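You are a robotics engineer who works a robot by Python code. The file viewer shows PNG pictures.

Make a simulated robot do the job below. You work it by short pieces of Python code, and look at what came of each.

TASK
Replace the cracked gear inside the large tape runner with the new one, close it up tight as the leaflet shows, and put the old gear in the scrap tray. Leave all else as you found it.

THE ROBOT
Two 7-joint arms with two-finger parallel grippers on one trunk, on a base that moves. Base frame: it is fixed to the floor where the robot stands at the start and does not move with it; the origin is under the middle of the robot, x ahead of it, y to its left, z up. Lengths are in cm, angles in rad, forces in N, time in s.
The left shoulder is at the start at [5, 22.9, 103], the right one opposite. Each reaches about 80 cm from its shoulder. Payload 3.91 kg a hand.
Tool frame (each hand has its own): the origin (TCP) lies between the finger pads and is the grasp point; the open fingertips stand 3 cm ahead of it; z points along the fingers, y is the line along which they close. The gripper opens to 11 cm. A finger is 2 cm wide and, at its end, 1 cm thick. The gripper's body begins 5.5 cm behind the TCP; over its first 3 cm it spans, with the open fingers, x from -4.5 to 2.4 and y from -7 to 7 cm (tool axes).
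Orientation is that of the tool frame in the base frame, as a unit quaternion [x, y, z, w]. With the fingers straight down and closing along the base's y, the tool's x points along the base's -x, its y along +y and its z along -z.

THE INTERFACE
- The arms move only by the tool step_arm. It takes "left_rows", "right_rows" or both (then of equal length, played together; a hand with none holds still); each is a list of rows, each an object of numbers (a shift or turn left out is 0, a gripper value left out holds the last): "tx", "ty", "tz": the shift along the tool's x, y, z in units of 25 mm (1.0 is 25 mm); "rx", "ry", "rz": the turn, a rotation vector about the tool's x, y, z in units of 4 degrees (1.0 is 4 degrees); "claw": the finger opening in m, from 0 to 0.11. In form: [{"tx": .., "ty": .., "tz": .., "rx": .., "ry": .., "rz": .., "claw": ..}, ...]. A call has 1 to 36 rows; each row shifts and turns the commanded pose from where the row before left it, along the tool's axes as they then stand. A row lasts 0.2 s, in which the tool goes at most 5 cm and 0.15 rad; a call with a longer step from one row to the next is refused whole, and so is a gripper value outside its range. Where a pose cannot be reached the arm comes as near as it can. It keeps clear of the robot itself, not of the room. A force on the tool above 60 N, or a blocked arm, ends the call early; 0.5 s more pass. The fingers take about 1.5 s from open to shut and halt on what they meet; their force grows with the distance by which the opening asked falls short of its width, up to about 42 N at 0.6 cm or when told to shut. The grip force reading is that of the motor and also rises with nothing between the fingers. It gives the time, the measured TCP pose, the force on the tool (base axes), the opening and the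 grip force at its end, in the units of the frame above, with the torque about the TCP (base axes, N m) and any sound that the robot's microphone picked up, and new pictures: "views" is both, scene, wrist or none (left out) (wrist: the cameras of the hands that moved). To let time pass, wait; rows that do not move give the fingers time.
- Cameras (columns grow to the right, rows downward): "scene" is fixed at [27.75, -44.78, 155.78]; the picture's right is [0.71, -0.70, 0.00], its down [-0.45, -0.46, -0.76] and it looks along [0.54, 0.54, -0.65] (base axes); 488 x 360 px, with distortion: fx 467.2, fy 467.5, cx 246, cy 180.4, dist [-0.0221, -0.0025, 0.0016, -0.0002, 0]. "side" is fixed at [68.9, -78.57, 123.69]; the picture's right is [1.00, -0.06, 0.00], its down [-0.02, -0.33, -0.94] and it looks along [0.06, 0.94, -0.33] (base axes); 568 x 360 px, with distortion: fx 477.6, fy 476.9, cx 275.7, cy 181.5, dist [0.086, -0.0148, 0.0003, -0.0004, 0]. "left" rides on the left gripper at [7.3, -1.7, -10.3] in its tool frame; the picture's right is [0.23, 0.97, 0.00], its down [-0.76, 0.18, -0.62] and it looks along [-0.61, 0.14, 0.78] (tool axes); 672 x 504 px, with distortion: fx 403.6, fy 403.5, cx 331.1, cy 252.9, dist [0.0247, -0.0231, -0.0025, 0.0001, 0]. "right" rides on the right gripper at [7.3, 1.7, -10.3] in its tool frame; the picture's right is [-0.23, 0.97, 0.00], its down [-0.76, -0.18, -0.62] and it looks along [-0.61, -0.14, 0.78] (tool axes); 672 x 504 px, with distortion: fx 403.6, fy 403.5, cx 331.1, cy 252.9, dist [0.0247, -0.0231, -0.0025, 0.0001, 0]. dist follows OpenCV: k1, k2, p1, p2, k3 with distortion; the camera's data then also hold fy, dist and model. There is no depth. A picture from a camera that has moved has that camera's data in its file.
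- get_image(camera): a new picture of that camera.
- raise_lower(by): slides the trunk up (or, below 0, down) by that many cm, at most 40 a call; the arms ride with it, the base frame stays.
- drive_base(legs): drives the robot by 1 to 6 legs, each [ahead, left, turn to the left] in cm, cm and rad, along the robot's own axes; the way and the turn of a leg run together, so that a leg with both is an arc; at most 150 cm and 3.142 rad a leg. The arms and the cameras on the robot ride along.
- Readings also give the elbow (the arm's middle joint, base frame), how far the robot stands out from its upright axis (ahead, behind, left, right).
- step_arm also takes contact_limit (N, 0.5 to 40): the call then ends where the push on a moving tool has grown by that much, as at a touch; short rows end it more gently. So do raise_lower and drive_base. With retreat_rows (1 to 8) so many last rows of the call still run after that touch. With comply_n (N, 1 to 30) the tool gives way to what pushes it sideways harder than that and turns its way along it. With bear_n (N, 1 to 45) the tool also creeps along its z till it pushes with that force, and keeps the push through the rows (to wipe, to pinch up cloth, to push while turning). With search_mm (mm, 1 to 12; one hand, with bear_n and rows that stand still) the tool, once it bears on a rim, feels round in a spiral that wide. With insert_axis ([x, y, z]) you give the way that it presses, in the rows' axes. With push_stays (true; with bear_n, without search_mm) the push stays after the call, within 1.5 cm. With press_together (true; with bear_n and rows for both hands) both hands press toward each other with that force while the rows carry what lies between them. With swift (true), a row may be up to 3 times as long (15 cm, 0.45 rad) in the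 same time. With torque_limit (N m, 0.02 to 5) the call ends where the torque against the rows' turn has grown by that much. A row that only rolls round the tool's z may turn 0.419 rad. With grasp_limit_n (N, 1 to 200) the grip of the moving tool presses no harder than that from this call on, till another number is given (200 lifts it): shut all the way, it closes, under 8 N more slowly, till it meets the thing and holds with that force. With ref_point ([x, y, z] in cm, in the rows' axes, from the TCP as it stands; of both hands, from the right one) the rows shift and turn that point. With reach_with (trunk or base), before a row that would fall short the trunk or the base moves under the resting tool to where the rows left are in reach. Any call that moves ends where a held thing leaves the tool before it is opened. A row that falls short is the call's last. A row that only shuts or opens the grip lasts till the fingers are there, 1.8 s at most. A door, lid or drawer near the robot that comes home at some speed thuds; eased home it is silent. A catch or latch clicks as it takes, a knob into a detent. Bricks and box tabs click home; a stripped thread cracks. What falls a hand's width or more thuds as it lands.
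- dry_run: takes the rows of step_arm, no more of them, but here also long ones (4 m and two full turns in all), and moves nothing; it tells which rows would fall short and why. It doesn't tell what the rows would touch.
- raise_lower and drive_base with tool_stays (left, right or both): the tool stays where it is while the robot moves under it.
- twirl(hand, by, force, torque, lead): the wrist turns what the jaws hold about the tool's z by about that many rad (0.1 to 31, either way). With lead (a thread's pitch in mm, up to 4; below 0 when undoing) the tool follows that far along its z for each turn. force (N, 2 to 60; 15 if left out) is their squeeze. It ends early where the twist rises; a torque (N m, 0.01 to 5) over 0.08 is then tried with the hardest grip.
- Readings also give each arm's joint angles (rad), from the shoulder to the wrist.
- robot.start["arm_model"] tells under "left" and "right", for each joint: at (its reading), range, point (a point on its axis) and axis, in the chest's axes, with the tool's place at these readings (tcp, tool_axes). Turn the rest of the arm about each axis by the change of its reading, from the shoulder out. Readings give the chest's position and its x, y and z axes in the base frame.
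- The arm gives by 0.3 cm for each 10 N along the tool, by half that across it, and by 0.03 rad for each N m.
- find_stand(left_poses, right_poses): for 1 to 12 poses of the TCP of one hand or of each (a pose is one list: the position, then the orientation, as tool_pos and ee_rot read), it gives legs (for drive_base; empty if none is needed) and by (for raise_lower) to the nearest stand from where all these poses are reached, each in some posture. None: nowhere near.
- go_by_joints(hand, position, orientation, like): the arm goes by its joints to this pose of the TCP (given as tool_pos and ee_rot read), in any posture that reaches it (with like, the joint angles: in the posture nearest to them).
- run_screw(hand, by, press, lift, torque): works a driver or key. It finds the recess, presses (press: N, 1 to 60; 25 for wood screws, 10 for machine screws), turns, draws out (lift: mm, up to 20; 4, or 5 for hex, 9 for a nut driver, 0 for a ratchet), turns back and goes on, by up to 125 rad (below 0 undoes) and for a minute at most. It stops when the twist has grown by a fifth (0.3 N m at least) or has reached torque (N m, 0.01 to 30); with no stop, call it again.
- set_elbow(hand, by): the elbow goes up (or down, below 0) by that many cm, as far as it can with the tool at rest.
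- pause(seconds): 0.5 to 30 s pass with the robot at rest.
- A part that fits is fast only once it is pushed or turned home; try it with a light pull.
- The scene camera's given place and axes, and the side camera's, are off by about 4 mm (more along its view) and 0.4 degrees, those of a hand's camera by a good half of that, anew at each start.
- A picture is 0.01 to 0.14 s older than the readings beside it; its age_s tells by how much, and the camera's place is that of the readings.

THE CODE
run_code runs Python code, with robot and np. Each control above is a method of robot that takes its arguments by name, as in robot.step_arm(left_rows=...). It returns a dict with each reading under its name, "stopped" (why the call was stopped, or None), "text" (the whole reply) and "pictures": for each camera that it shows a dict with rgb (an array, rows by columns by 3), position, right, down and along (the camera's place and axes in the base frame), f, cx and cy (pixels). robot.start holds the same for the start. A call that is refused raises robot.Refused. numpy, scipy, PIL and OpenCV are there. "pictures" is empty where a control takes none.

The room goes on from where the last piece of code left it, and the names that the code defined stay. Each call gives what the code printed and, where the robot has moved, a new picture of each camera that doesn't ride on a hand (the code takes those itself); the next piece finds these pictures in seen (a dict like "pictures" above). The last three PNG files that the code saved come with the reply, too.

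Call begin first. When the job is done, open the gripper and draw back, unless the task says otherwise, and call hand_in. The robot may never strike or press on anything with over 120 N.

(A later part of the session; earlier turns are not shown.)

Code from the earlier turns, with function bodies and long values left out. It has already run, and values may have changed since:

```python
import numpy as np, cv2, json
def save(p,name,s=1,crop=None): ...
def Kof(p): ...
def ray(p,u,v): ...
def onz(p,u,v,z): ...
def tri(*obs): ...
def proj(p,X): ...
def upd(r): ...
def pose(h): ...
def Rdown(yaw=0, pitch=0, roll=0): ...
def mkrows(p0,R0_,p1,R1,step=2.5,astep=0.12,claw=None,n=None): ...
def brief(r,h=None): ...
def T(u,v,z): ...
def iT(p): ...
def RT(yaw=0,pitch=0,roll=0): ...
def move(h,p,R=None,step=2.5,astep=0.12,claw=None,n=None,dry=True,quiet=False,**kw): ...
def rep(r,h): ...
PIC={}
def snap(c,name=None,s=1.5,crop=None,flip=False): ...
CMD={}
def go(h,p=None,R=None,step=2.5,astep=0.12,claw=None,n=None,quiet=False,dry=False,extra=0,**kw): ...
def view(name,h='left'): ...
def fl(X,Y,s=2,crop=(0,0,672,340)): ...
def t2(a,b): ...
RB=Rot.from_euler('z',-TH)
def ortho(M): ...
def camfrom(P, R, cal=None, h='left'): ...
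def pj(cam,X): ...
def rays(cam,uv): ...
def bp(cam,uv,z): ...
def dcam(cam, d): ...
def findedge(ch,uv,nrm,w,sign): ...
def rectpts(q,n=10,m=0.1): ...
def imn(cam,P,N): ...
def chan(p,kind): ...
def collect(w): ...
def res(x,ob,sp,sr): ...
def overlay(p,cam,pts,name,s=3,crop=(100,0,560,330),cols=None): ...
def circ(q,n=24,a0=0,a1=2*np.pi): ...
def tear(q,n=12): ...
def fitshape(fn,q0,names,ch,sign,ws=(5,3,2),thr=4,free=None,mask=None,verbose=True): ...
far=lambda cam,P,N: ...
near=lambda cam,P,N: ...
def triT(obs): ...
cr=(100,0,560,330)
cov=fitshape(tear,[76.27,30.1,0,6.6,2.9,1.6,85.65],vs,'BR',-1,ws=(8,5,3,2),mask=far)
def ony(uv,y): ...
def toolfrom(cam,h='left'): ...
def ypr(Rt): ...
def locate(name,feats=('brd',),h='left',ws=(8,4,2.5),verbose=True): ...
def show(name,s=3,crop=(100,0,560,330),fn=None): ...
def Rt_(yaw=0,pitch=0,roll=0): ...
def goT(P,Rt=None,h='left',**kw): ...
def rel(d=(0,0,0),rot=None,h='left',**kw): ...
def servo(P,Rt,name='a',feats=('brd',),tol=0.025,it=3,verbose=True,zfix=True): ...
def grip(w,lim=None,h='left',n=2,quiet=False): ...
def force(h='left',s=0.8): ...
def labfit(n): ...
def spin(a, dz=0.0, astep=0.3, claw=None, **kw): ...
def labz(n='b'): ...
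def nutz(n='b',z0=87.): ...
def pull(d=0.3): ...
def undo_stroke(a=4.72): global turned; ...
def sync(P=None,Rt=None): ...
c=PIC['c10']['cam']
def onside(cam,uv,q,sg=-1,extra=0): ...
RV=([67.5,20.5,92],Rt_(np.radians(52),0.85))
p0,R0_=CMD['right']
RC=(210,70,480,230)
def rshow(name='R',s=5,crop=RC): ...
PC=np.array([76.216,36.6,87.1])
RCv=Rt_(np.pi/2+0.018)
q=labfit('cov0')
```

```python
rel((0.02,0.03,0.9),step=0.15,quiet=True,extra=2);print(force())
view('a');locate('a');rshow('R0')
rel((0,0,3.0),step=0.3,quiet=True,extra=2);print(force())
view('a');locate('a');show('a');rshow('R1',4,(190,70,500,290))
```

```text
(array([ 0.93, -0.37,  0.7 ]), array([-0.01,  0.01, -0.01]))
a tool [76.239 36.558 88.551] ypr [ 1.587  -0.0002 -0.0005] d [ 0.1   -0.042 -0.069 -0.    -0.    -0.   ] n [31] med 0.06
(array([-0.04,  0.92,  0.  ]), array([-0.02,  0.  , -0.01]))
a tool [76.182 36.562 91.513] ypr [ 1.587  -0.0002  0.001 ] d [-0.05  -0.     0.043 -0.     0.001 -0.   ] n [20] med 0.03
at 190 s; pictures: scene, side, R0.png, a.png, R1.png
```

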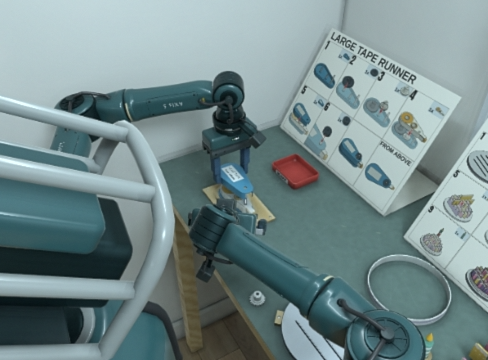

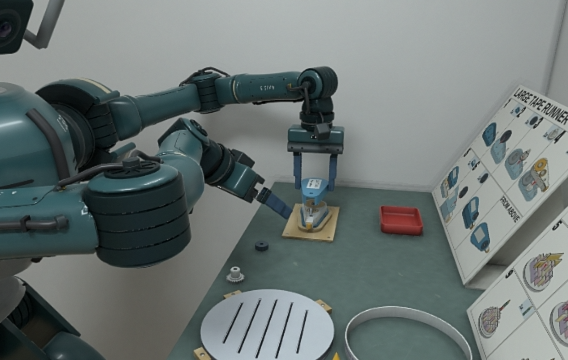

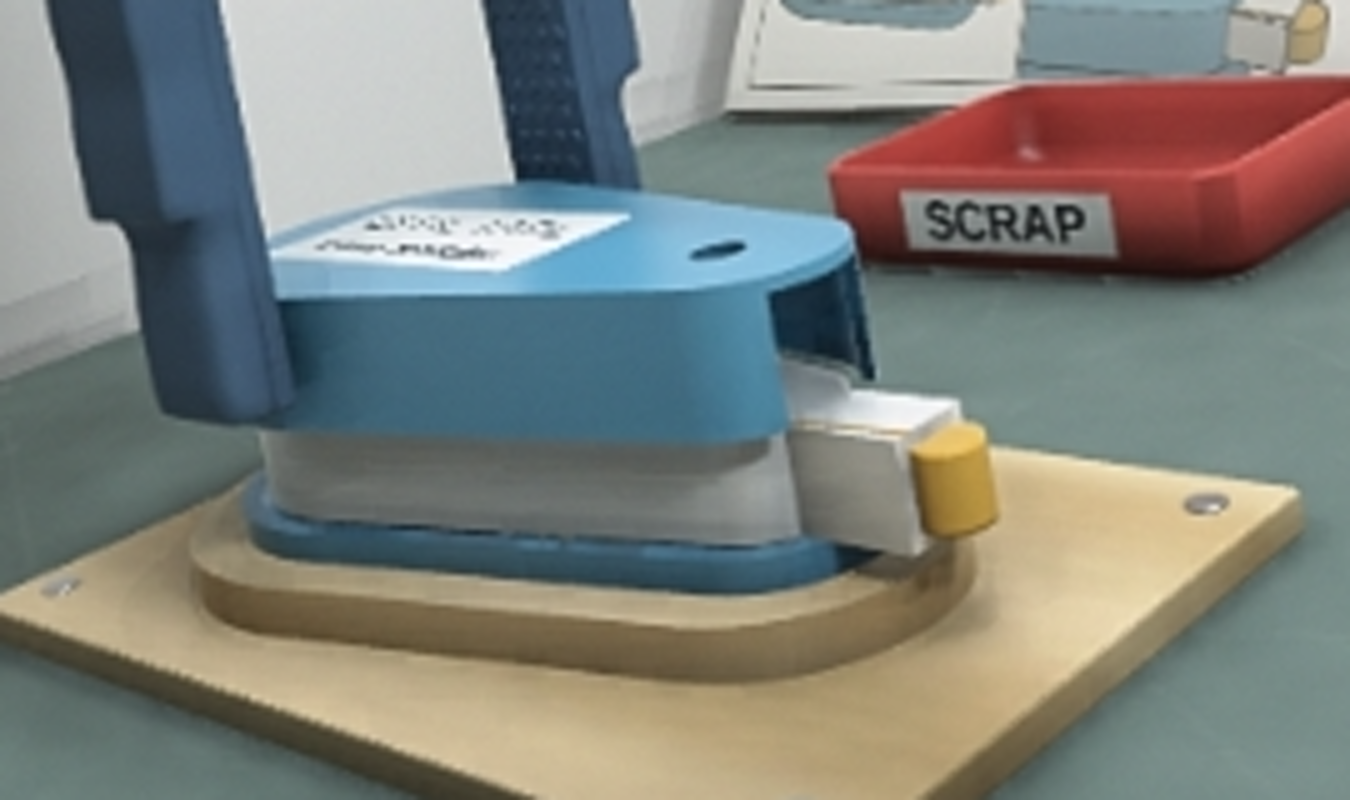

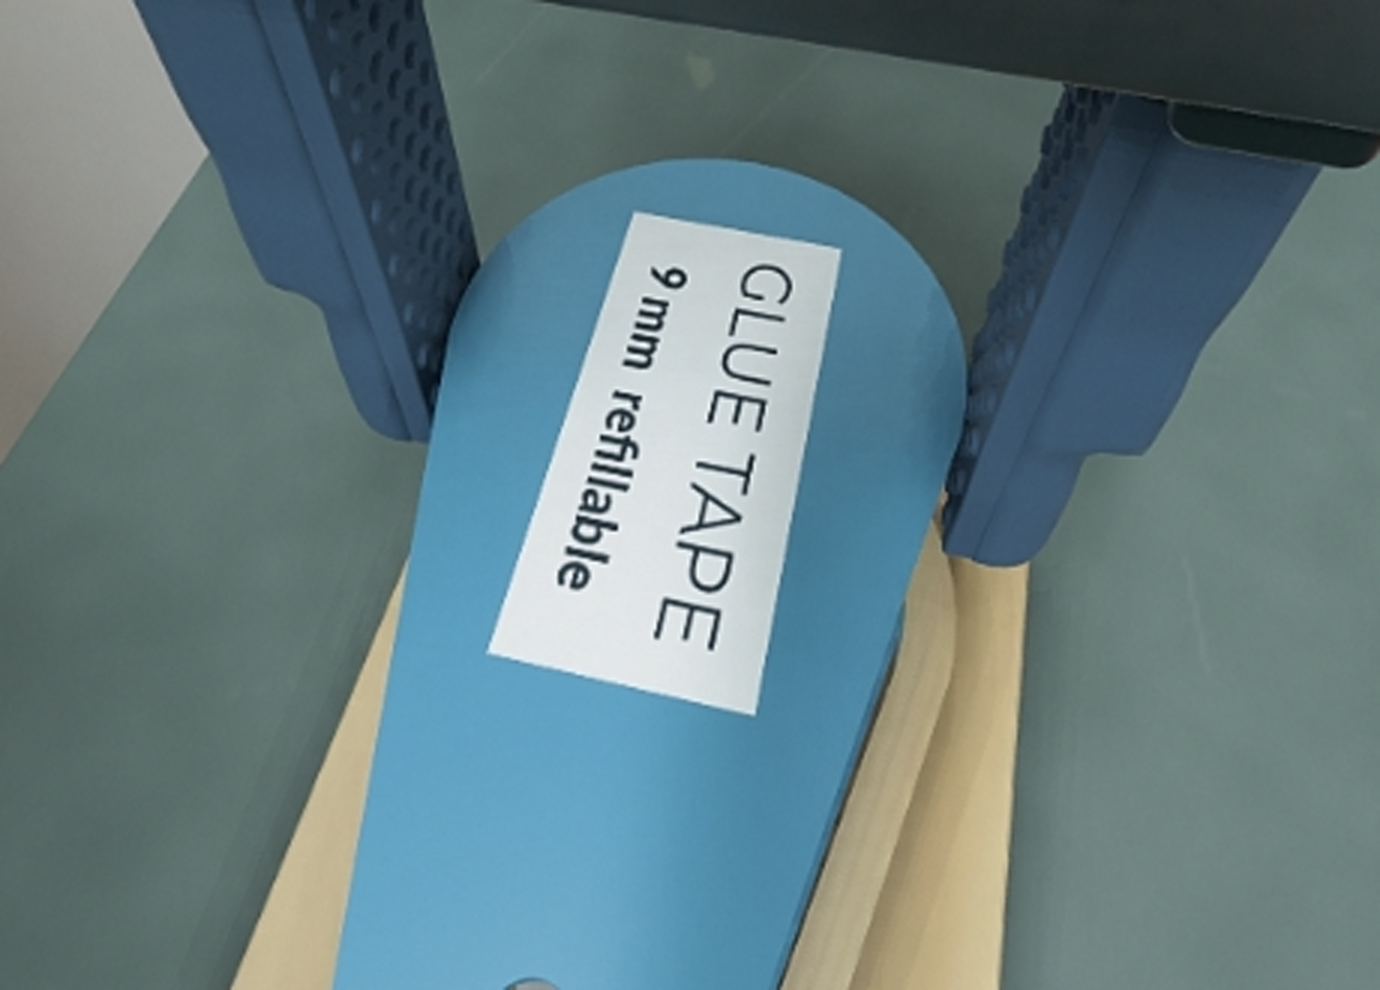

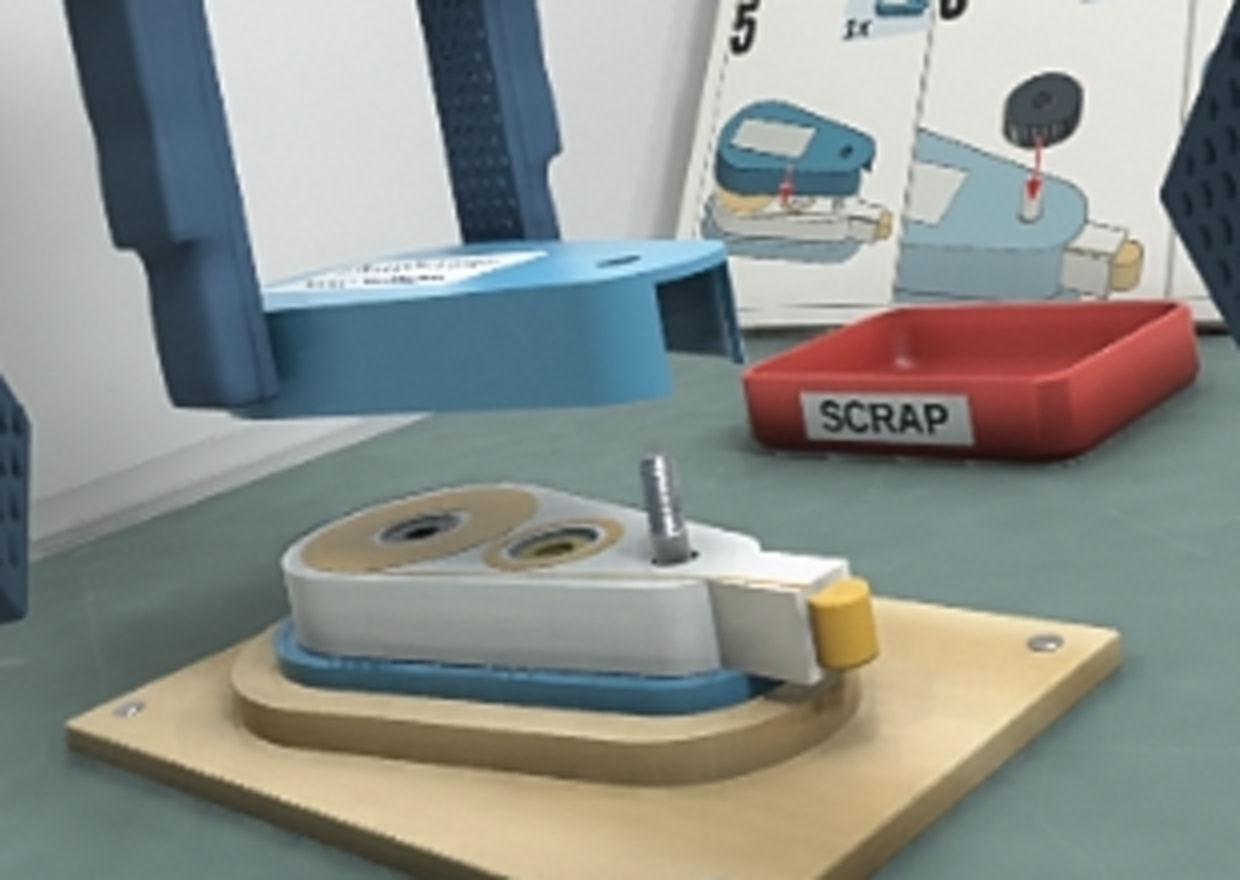

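```python
rel((0,0,1.5),quiet=True)
goT([86,33,93],dry=True,step=1.5,quiet=True)
goT([87.5,21,92],Rt_(np.pi/2),dry=True,step=1.5)
goT([87.5,21,85.9],step=1,dry=True,quiet=True)
r=goT([87.5,21,85.1],step=0.1,contact_limit=2.5)
print(force())
view('covP');show('covP')
```

```text
left uvz [87.44 20.95 92.06] ypr [1.572 0.003 0.   ] F [-0.08  0.7   0.2 ] T [0.03, -0.01, -0.04] w 5.86 g 11.3 elb [ 62.28  36.34 107.75] {'t': 195.0, "left joints allow a turn about the tool's z of": [1.92, -4.014]}
left uvz [87.56 21.07 85.53] ypr [1.572 0.003 0.   ] F [-0.21 -0.78  0.2 ] T [-0.02, -0.01, -0.02] w 5.86 g 11.3 elb [ 62.11  36.77 104.48] {'stopped': "stopped in row 9 (left hand): the force on the tool changed by as much as was asked; the commanded pose now lies on the row's line, as far along as the tool got", 't': 199.1, "left joints allow a turn about the tool's z of": [1.92, -3.84], 'stopped in row 9 (left hand)': "the force on the tool changed by as much as was asked; the commanded pose now lies on the row's line, as far along as the tool got"}
(array([0.31, 0.39, 0.8 ]), array([-0.  ,  0.01,  0.01]))
at 200 s; pictures: scene, side, covP.png
```

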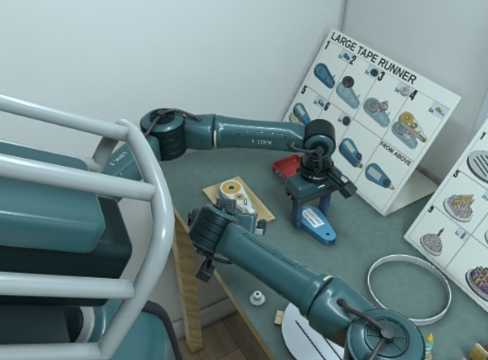

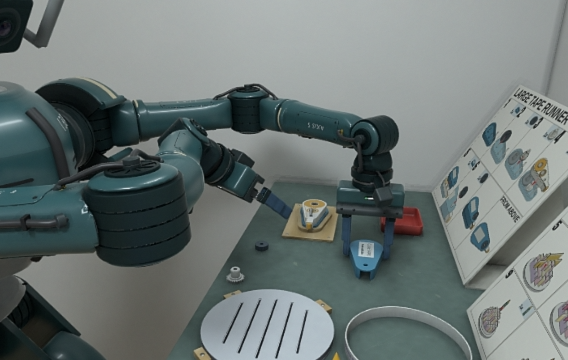

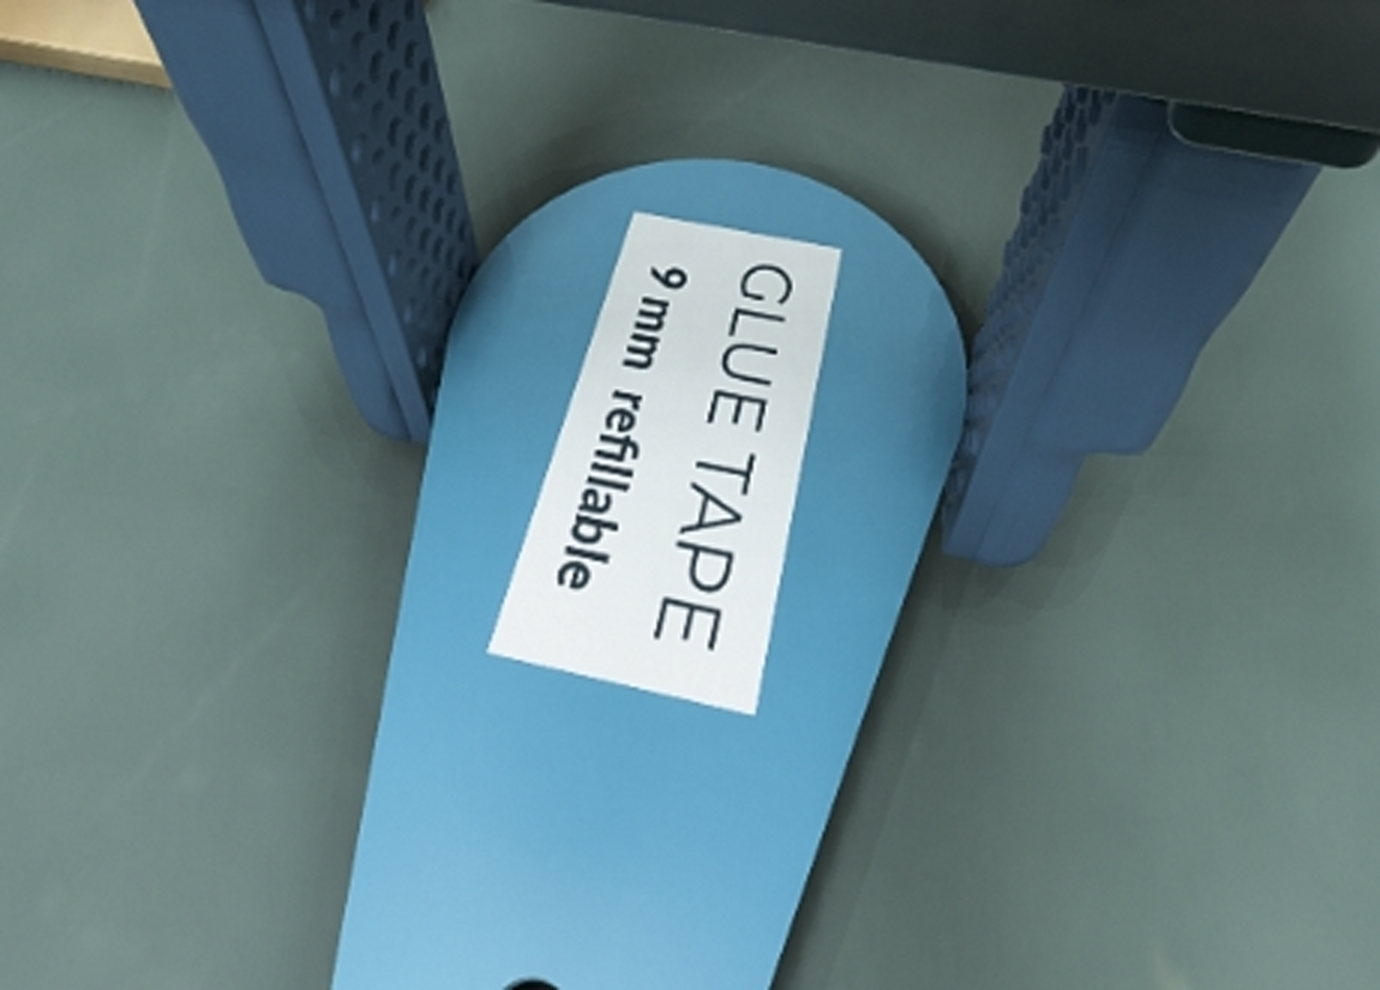

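```python
COVPARK=pose('left')
rel((0,0,-0.05),quiet=True)
grip(0.075)
view('covP2')
rel((0,0,7),step=1.5,quiet=True)
goT([84,33,93],Rt_(np.pi/2),quiet=True,dry=True)
goT([76.25,33.5,92],Rt_(np.pi/2),claw=0.09,quiet=True,dry=True);view('k0');locate('k0');show('k0')
goT([76.25,33.5,92],Rt_(np.pi),quiet=True,dry=True);view('k1');locate('k1');show('k1')
goT([76.25,35.5,92],Rt_(np.radians(265)),quiet=True,dry=True);view('k2');locate('k2');show('k2')
```

```text
left uvz [87.49 21.08 85.35] ypr [ 1.572  0.002 -0.001] F [-0.35 -1.02 -0.8 ] T [0.02, 0.0, -0.01] w 7.43 g 0.2 elb [ 61.95  36.85 104.46] {'t': 201.5, "left joints allow a turn about the tool's z of": [1.92, -3.84]}
k0 tool [76.341 33.49  91.949] ypr [ 1.5708  0.0037 -0.0046] d [ 0.042  0.036  0.149 -0.001 -0.001 -0.001] n [78] med 0.06
k1 tool [76.139 33.462 91.86 ] ypr [-3.1399 -0.0017 -0.0018] d [0.022 0.066 0.03  0.002 0.    0.   ] n [80] med 0.04
k2 tool [76.107 35.48  91.789] ypr [-1.6551 -0.0016  0.0006] d [-0.109  0.06  -0.041  0.     0.001 -0.001] n [80] med 0.05
at 212 s; pictures: scene, side, k0.png, k1.png, k2.png
```

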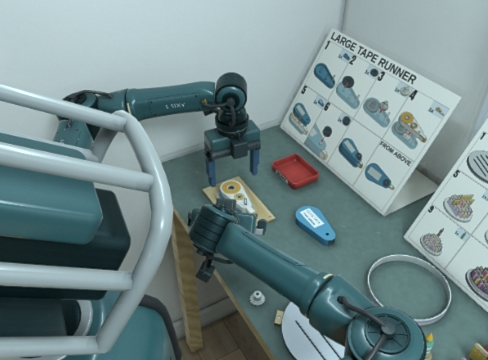

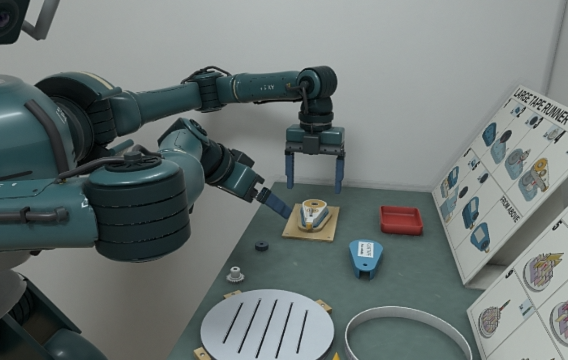

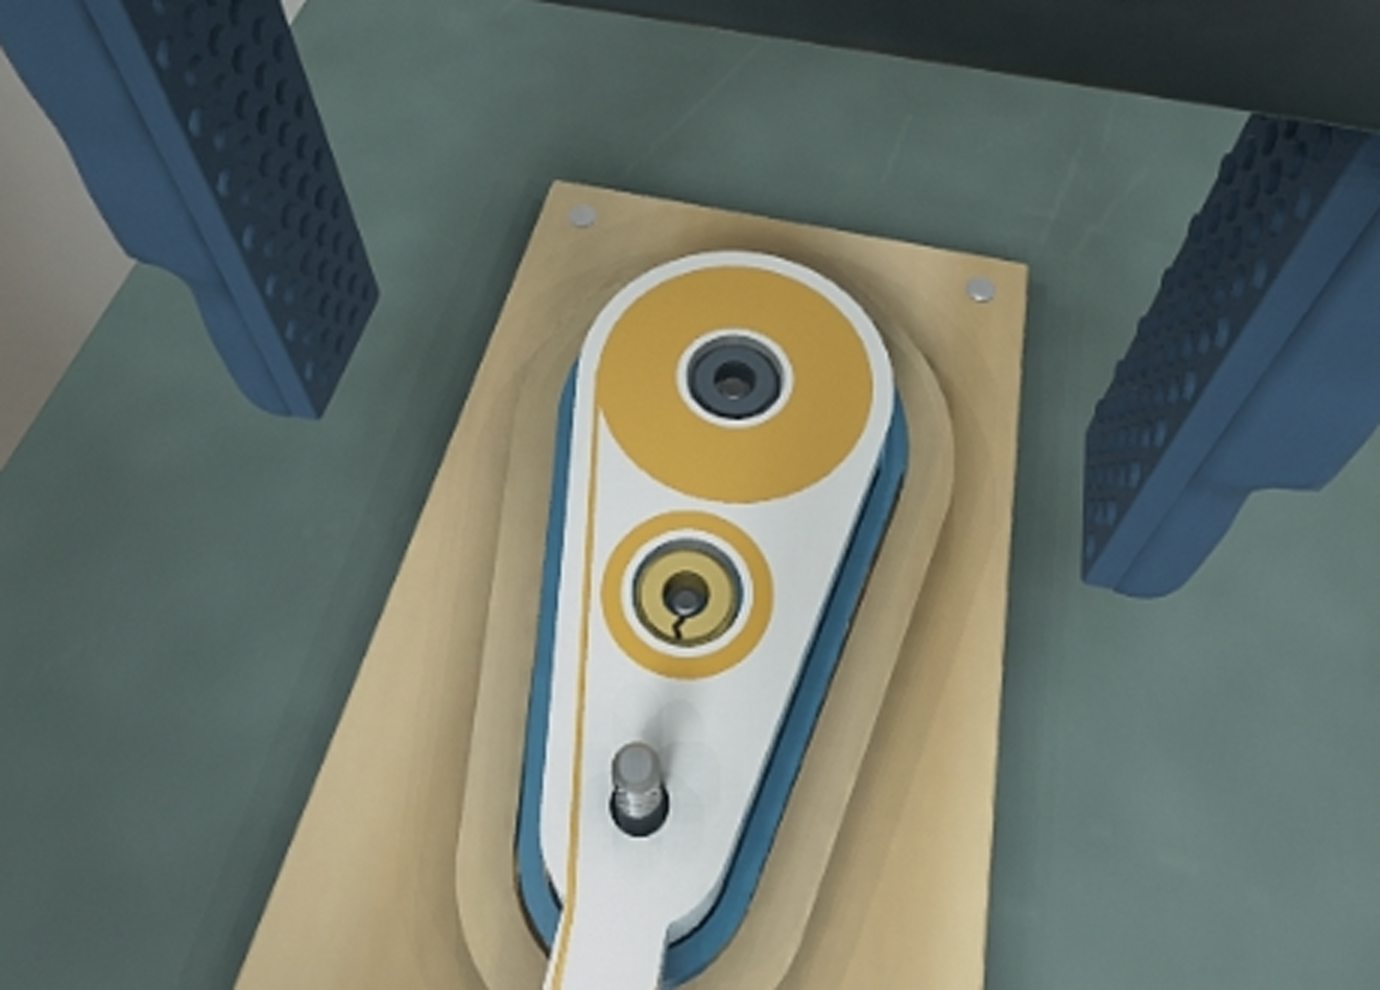

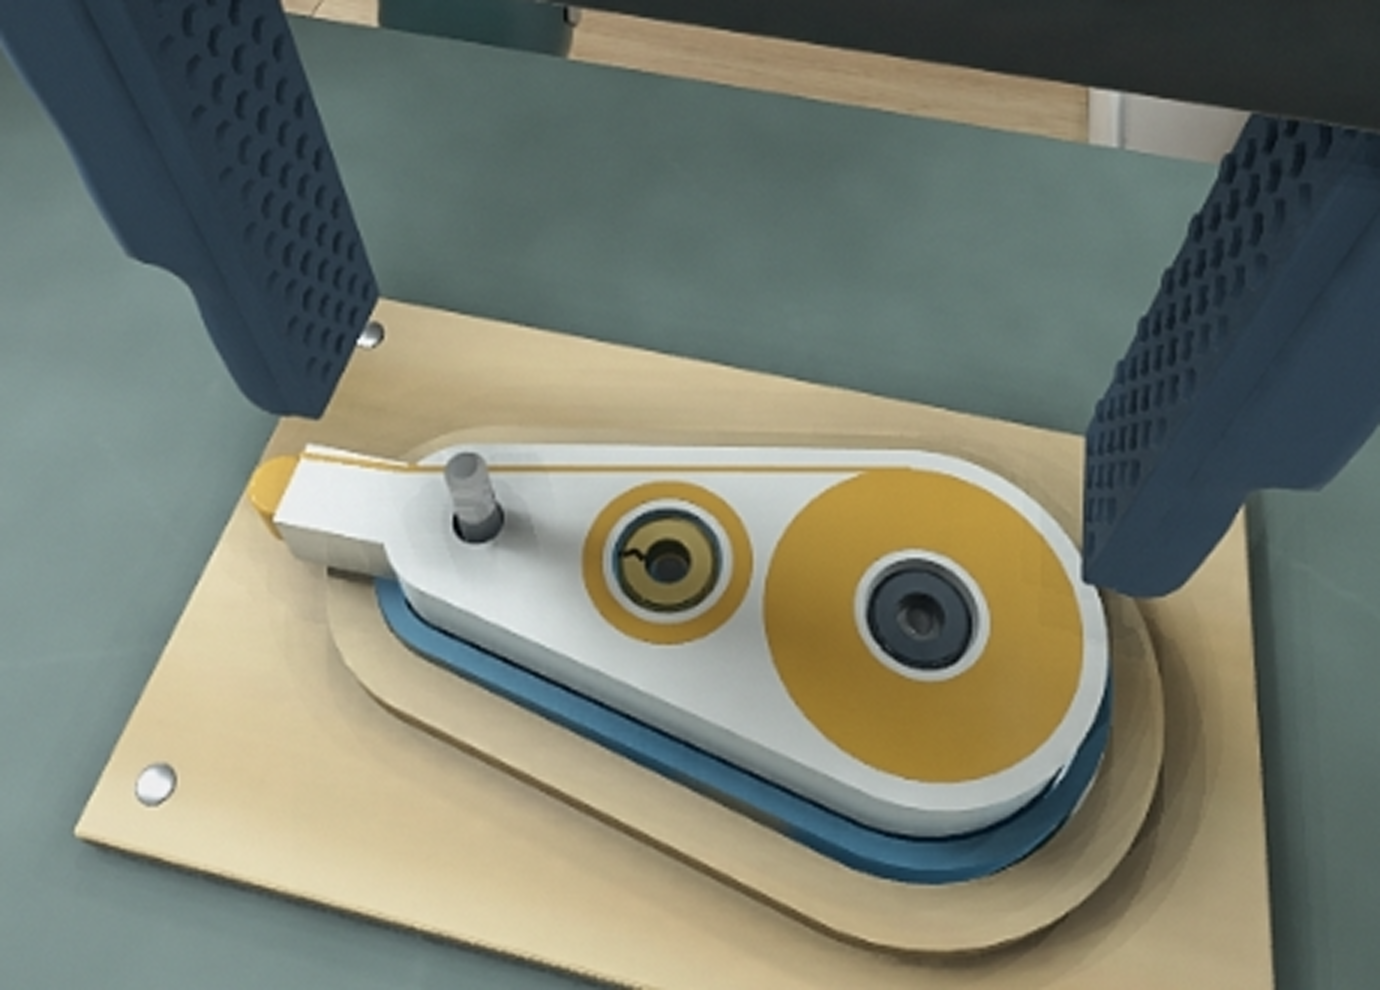

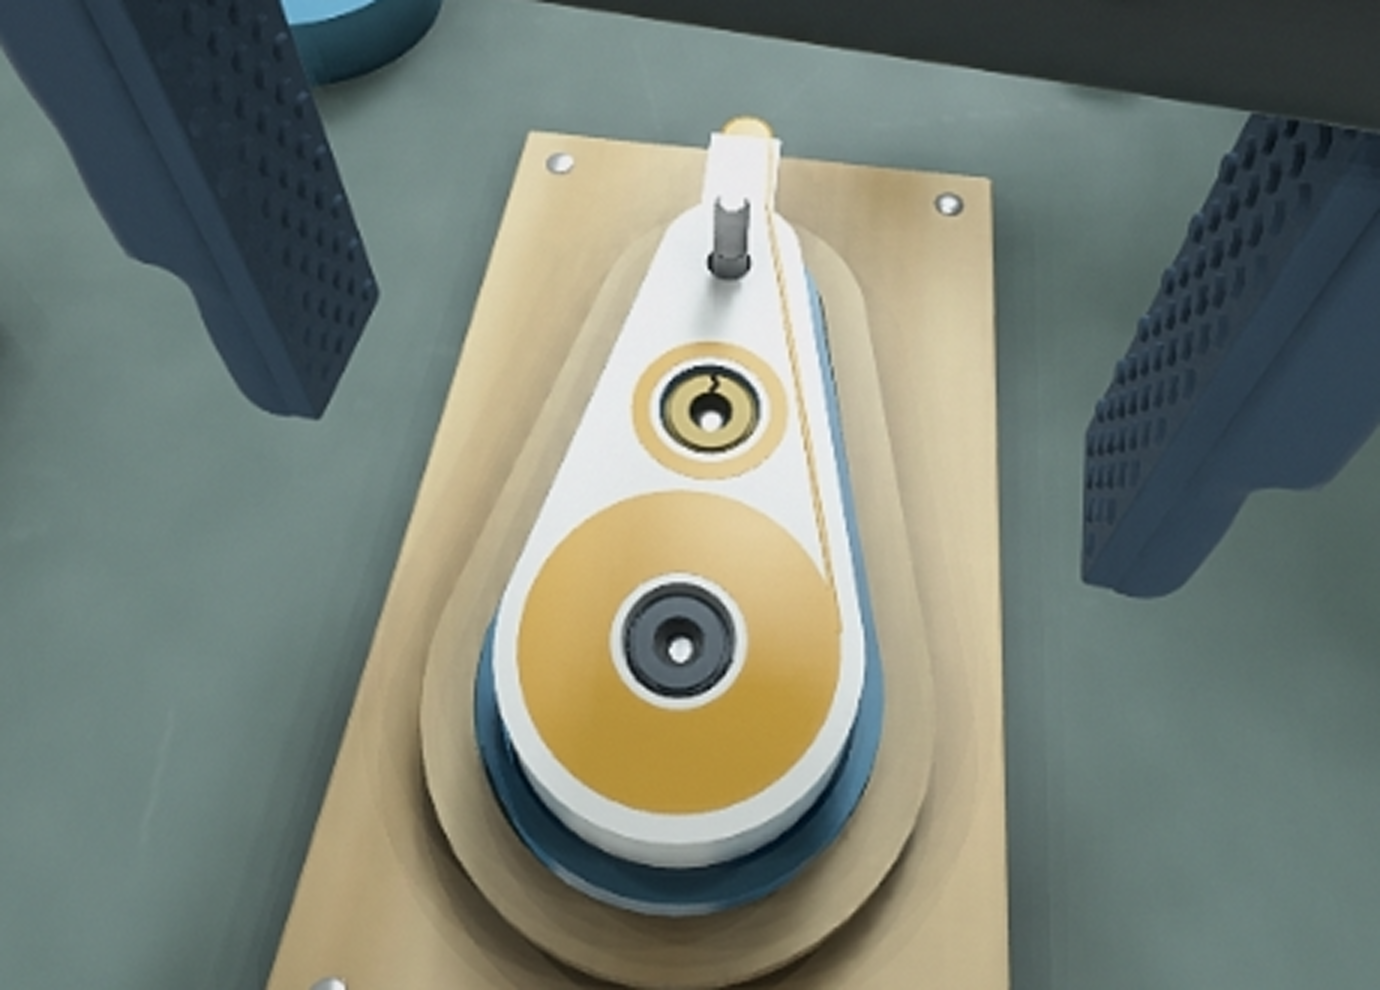

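```python
goT([76.25,33.5,92],Rt_(np.radians(150)),quiet=True,dry=True)
goT([76.25,33.5,92],Rt_(0),quiet=True,dry=True);view('k3');locate('k3')
KV=['k0','k1','k2','k3']
def tr(*a): 
    x,e=triT([(PIC[n]['cam'],fl(X,Y,3,cr)) for n,X,Y in a]);print(x,e);return x
b=tr(('k0',735,377),('k1',922,614),('k2',679,641))
s_=tr(('k0',687,593),('k1',668,560),('k2',710,409))
print('big disk');BIG=fitshape(circ,[*b,2.15],KV,'BR',1,ws=(10,5,2))
print('small disk');SML=fitshape(circ,[*s_[:2],BIG[2],1.2],KV,'BR',1,ws=(5,3,2))
print('holes');H1=fitshape(circ,[*BIG[:3],0.75],KV,'Y',1,ws=(3,2));H2=fitshape(circ,[*SML[:3],0.75],KV,'Y',1,ws=(3,2))
H3=fitshape(circ,[76.33,30.1,BIG[2],0.38],KV,'Y',1,ws=(4,2),mask=near,free=[0,1,3])
print('hubs');G2=fitshape(circ,[*SML[:2],85.0,0.3],KV,'R',1,ws=(4,2));G1=fitshape(circ,[*BIG[:2],85.0,0.3],KV,'Y',1,ws=(4,2))
print('outline');CAS=fitshape(tear,[76.33,29.95,0.018,6.8,2.45,1.2,BIG[2]],KV,'R',-1,ws=(6,3,2),mask=far,free=range(6))
ST2=fitshape(circ,[76.33,30.1,86.867,0.198],['k0','k1','k3'],'Y',-1,ws=(3,2),free=[0,1])
overlay(PIC['k3'],PIC['k3']['cam'],[circ(BIG)[0],circ(SML)[0],np.vstack([circ(H1)[0],circ(H2)[0],circ(H3)[0]]),np.vstack([circ(G1)[0],circ(G2)[0],circ(ST2)[0]]),tear(CAS)[0]],'o.png',5,(180,20,500,230))
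```

```text
k3 tool [76.175 33.349 91.924] ypr [-0.0018  0.0049  0.0032] d [-0.131 -0.003 -0.006 -0.002  0.001  0.001] n [80] med 0.05
[76.231 36.755 85.067] [0.01, 0.01, 0.004]
[76.288 33.014 85.066] [0.015, 0.016, 0.002]
big disk
[76.236 36.735 85.144  2.255] n 96 med 0.1
small disk
[76.298 33.013 85.147  1.249] n 96 med 0.11
holes
[76.236 36.736 85.132  0.803] n 96 med 0.15
[76.297 33.014 85.133  0.806] n 96 med 0.13
[76.342 30.1   85.144  0.388] n 46 med 0.12
hubs
[76.281 33.01  85.03   0.344] n 93 med 0.14
[76.242 36.74  85.007  0.355] n 79 med 0.13
outline
[76.344 29.891  0.016  6.839  2.589  1.235 85.144] n 148 med 0.08
[76.331 30.109 86.867  0.198] n 34 med 0.2
at 220 s; pictures: scene, side, o.png
```

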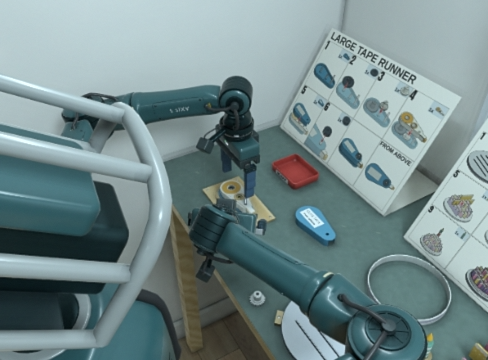

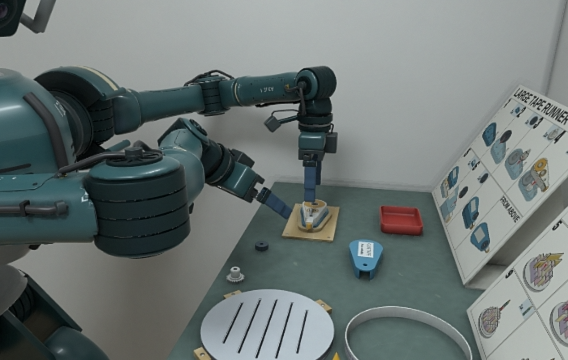

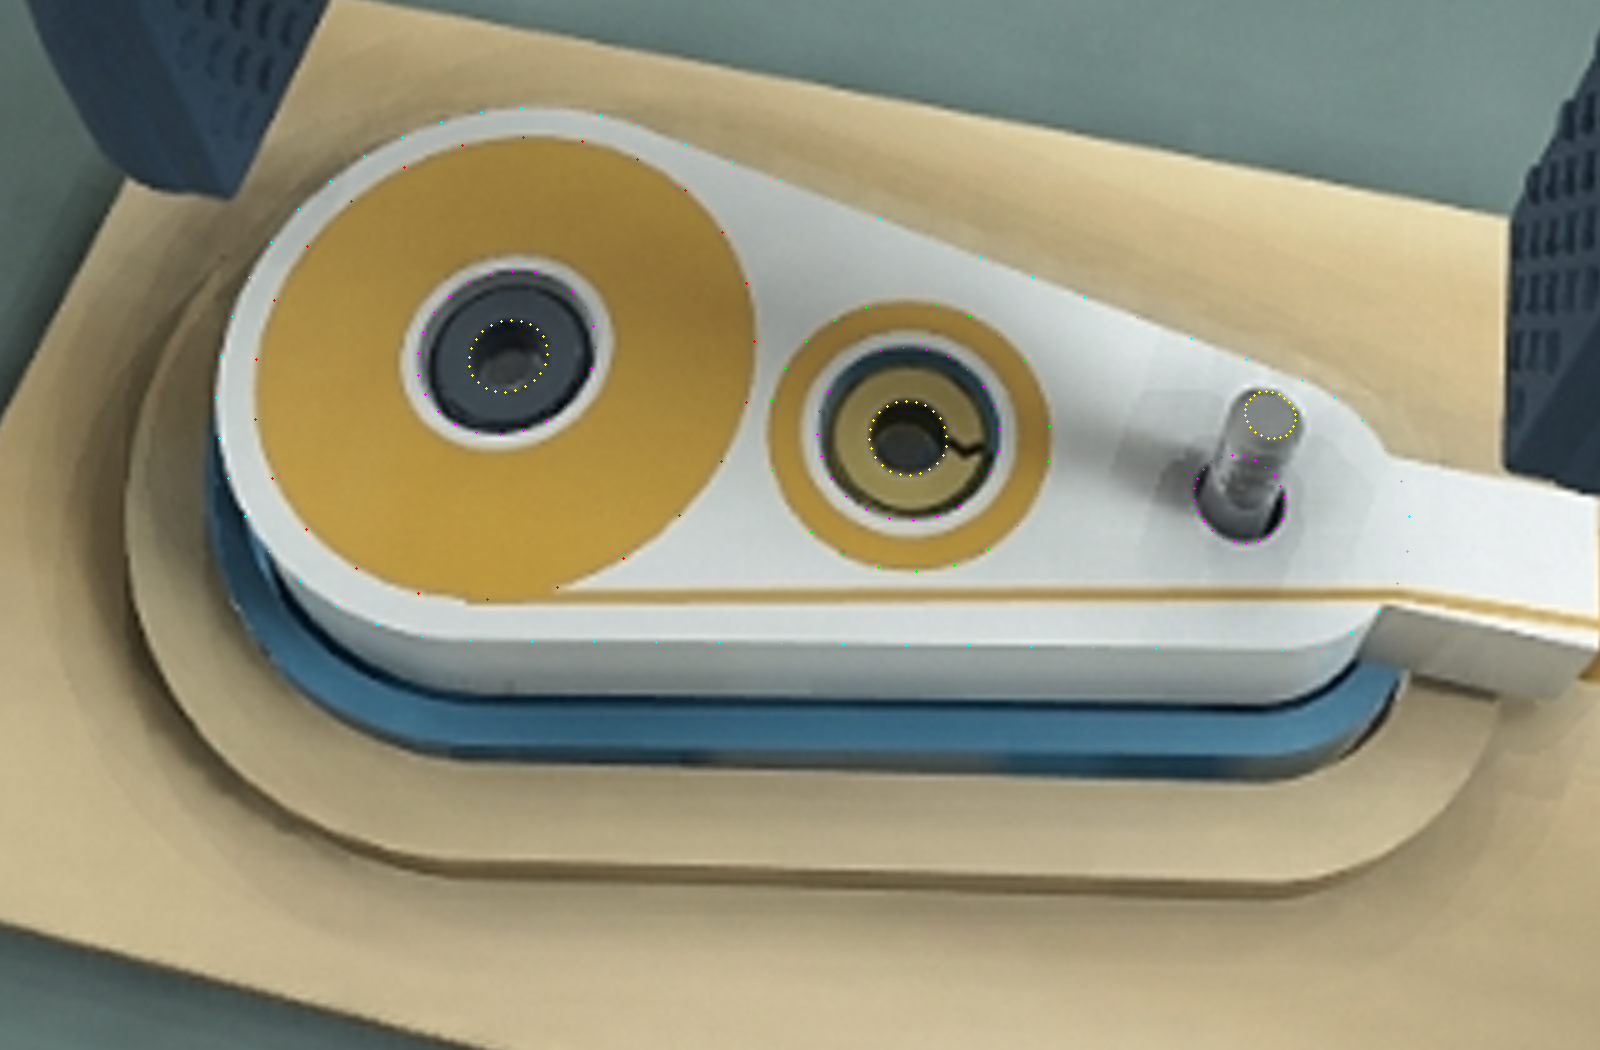

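```python
PK=np.array([76.239,36.55,87.02]);RK=Rt_(np.pi/2+0.016)
goT([*PK[:2],91],RK,quiet=True,claw=0.066,dry=True)
goT([*PK[:2],89.0],RK,quiet=True,step=1)
servo([*PK[:2],89.0],RK,it=2,tol=0.04)
rel((0,0,-1.95),step=0.4,contact_limit=5)
servo(PK,RK,it=2,tol=0.04)
grip(0,12);print(force())
view('cas0');CAS0=locate('cas0')
def casfit(n,z=None,c=None,verbose=True):
    z=BIG[2] if z is None else z
    b0=BIG[:2] if c is None else c[0];s0=SML[:2] if c is None else c[1]
    b=fitshape(circ,[*b0,z,2.255],[n],'BR',1,ws=(8,4,2),free=[0,1,2],verbose=False)
    s=fitshape(circ,[*s0,b[2],1.249],[n],'BR',1,ws=(6,3,2),free=[0,1,2],verbose=False)
    if verbose: print('cas big',b[:3].round(3),'small',s[:3].round(3),'ang',np.arctan2(s[0]-b[0],b[1]-s[1]).round(4))
    return b,s
casfit('cas0')
rshow('R0')
rel((0,0,0.6),step=0.1,quiet=True,extra=2);print(force())
view('a');P,_=locate('a');casfit('a',BIG[2]+P[2]-CAS0[0][2]);show('a')
rshow('R1')
```

```text
servo 2 tool [76.269 36.548 88.994] ypr [ 1.5871  0.0055 -0.0039] err [-0.03   0.002  0.006]
left uvz [76.33 36.69 87.09] ypr [ 1.586  0.006 -0.002] F [-0.36 -0.2   0.5 ] T [0.0, 0.0, -0.01] w 6.57 g 0.0 elb [ 48.78  48.8  103.34] {'t': 226.4, "left joints allow a turn about the tool's z of": [1.92, -4.014]}
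servo 2 tool [76.2   36.552 87.027] ypr [ 1.5871 -0.0026 -0.0006] err [ 0.039 -0.002 -0.007]
left uvz [76.28 36.68 87.07] ypr [ 1.586 -0.001 -0.002] F [ 0.27 -0.24  0.2 ] T [0.0, 0.02, -0.01] w 5.05 g 9.7 elb [ 48.87  48.52 103.2 ] {'t': 229.6, "left joints allow a turn about the tool's z of": [1.92, -4.014]}
(array([-0.99, -0.16,  0.1 ]), array([0.01, 0.02, 0.01]))
cas0 tool [76.24  36.613 87.033] ypr [ 1.5864 -0.0017 -0.001 ] d [-0.045 -0.057 -0.047 -0.     0.001  0.   ] n [48] med 0.05
cas big [76.215 36.737 85.127] small [76.282 33.015 85.153] ang 0.0178
(array([-0.08,  0.29, -0.6 ]), array([ 0.01, -0.04, -0.02]))
a tool [76.211 36.595 87.772] ypr [ 1.5863 -0.0021  0.0001] d [-0.087 -0.068 -0.018 -0.001  0.002  0.   ] n [49] med 0.05
cas big [76.183 36.719 85.865] small [76.25  32.997 85.892] ang 0.0178
at 233 s; pictures: scene, side, R0.png, a.png, R1.png
```

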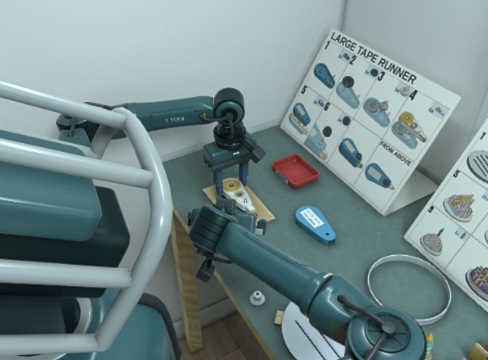

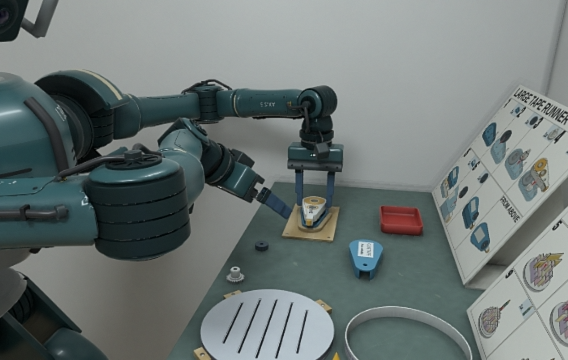

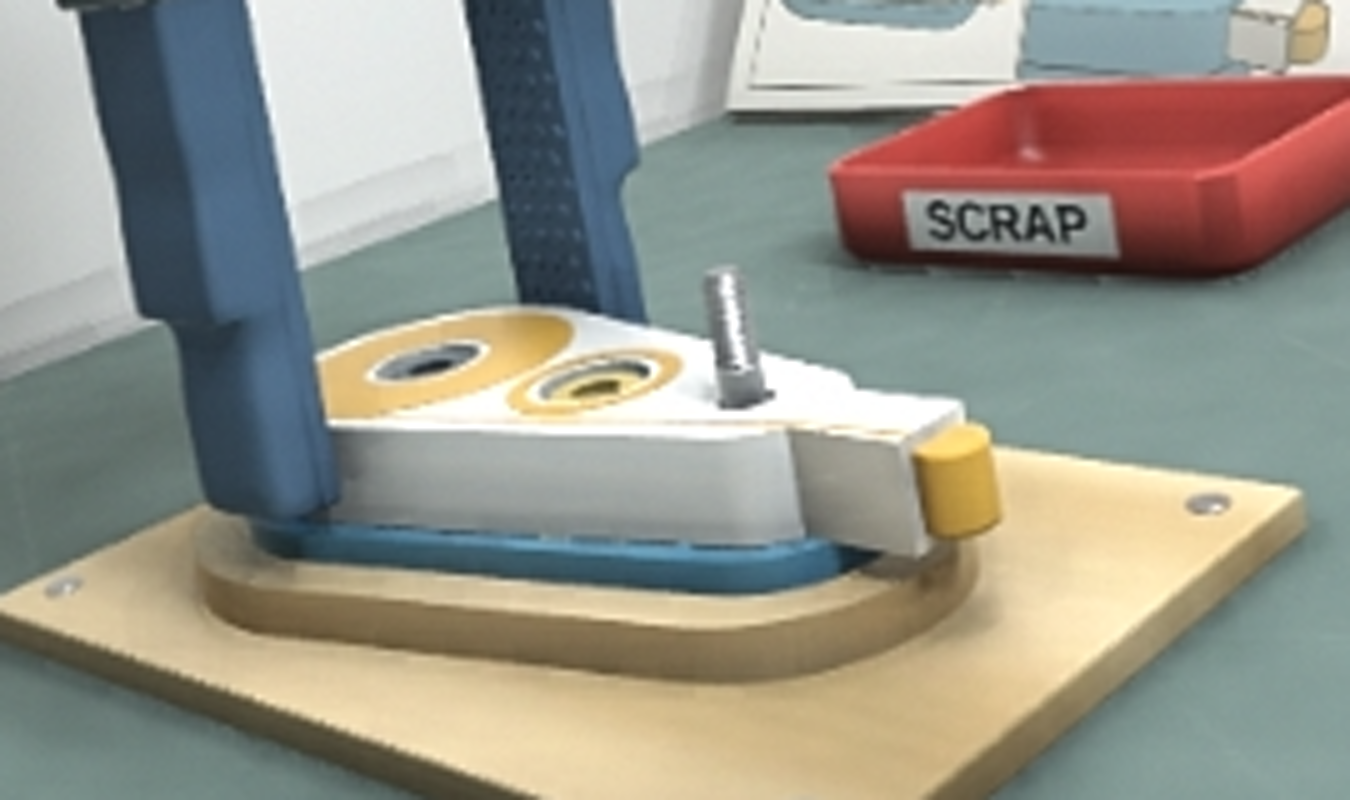

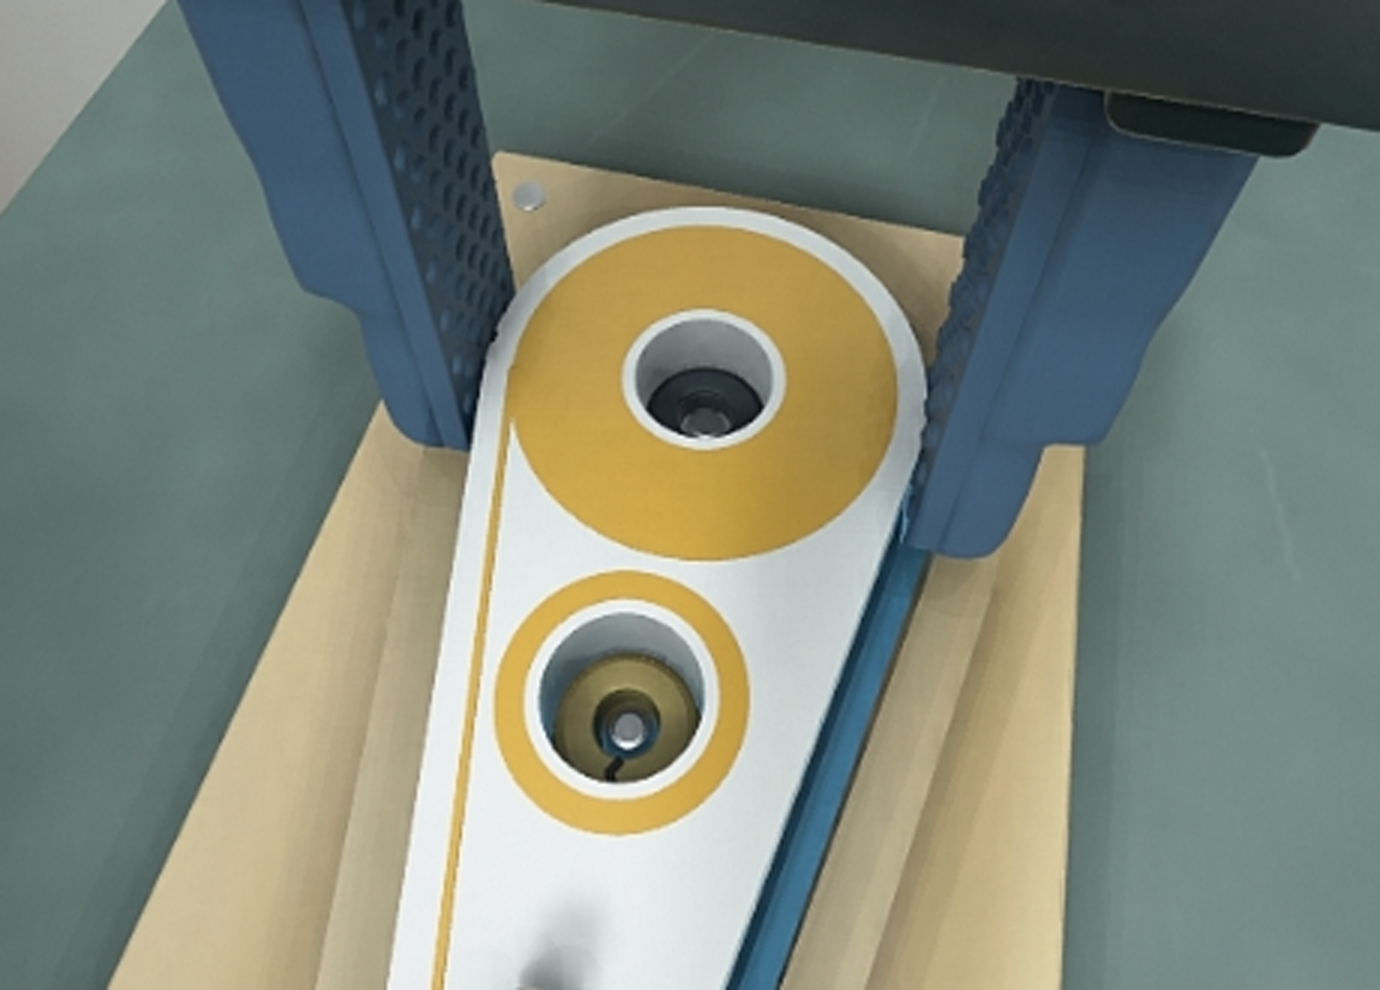

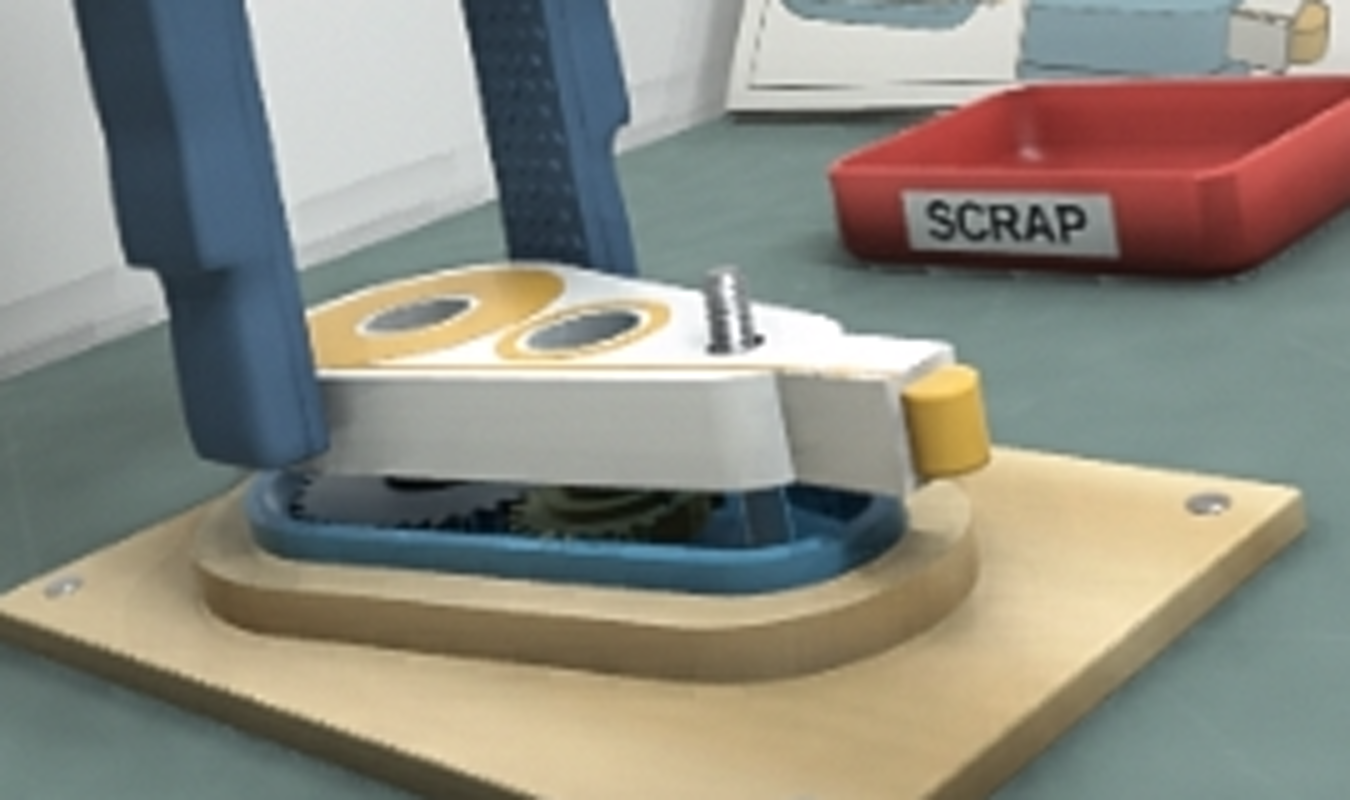

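```python
rel((0.04,0.015,1.2),step=0.15,quiet=True,extra=2);print(force())
view('a');P,_=locate('a');rshow('R0')
e=CAS0[0]+[0.015,0,0]-P
rel((e[0],e[1],2.6),step=0.2,quiet=True,extra=2);print(force())
view('a');P,_=locate('a');casfit('a',BIG[2]+P[2]-CAS0[0][2]);rshow('R1',4,(190,70,500,290))
```

```text
(array([-0.57,  0.57, -0.5 ]), array([ 0.  , -0.04,  0.02]))
a tool [76.253 36.536 88.9  ] ypr [ 1.5863 -0.0015  0.0002] d [-0.051 -0.025  0.03  -0.     0.002  0.   ] n [35] med 0.05
(array([-0.81,  0.3 ,  0.2 ]), array([-0.02, -0.01,  0.01]))
a tool [76.183 36.68  91.582] ypr [ 1.5864 -0.0008 -0.002 ] d [ 0.015  0.    -0.068  0.    -0.     0.   ] n [27] med 0.03
cas big [76.161 36.804 89.679] small [76.227 33.083 89.697] ang 0.0177
at 240 s; pictures: scene, side, R0.png, R1.png
```

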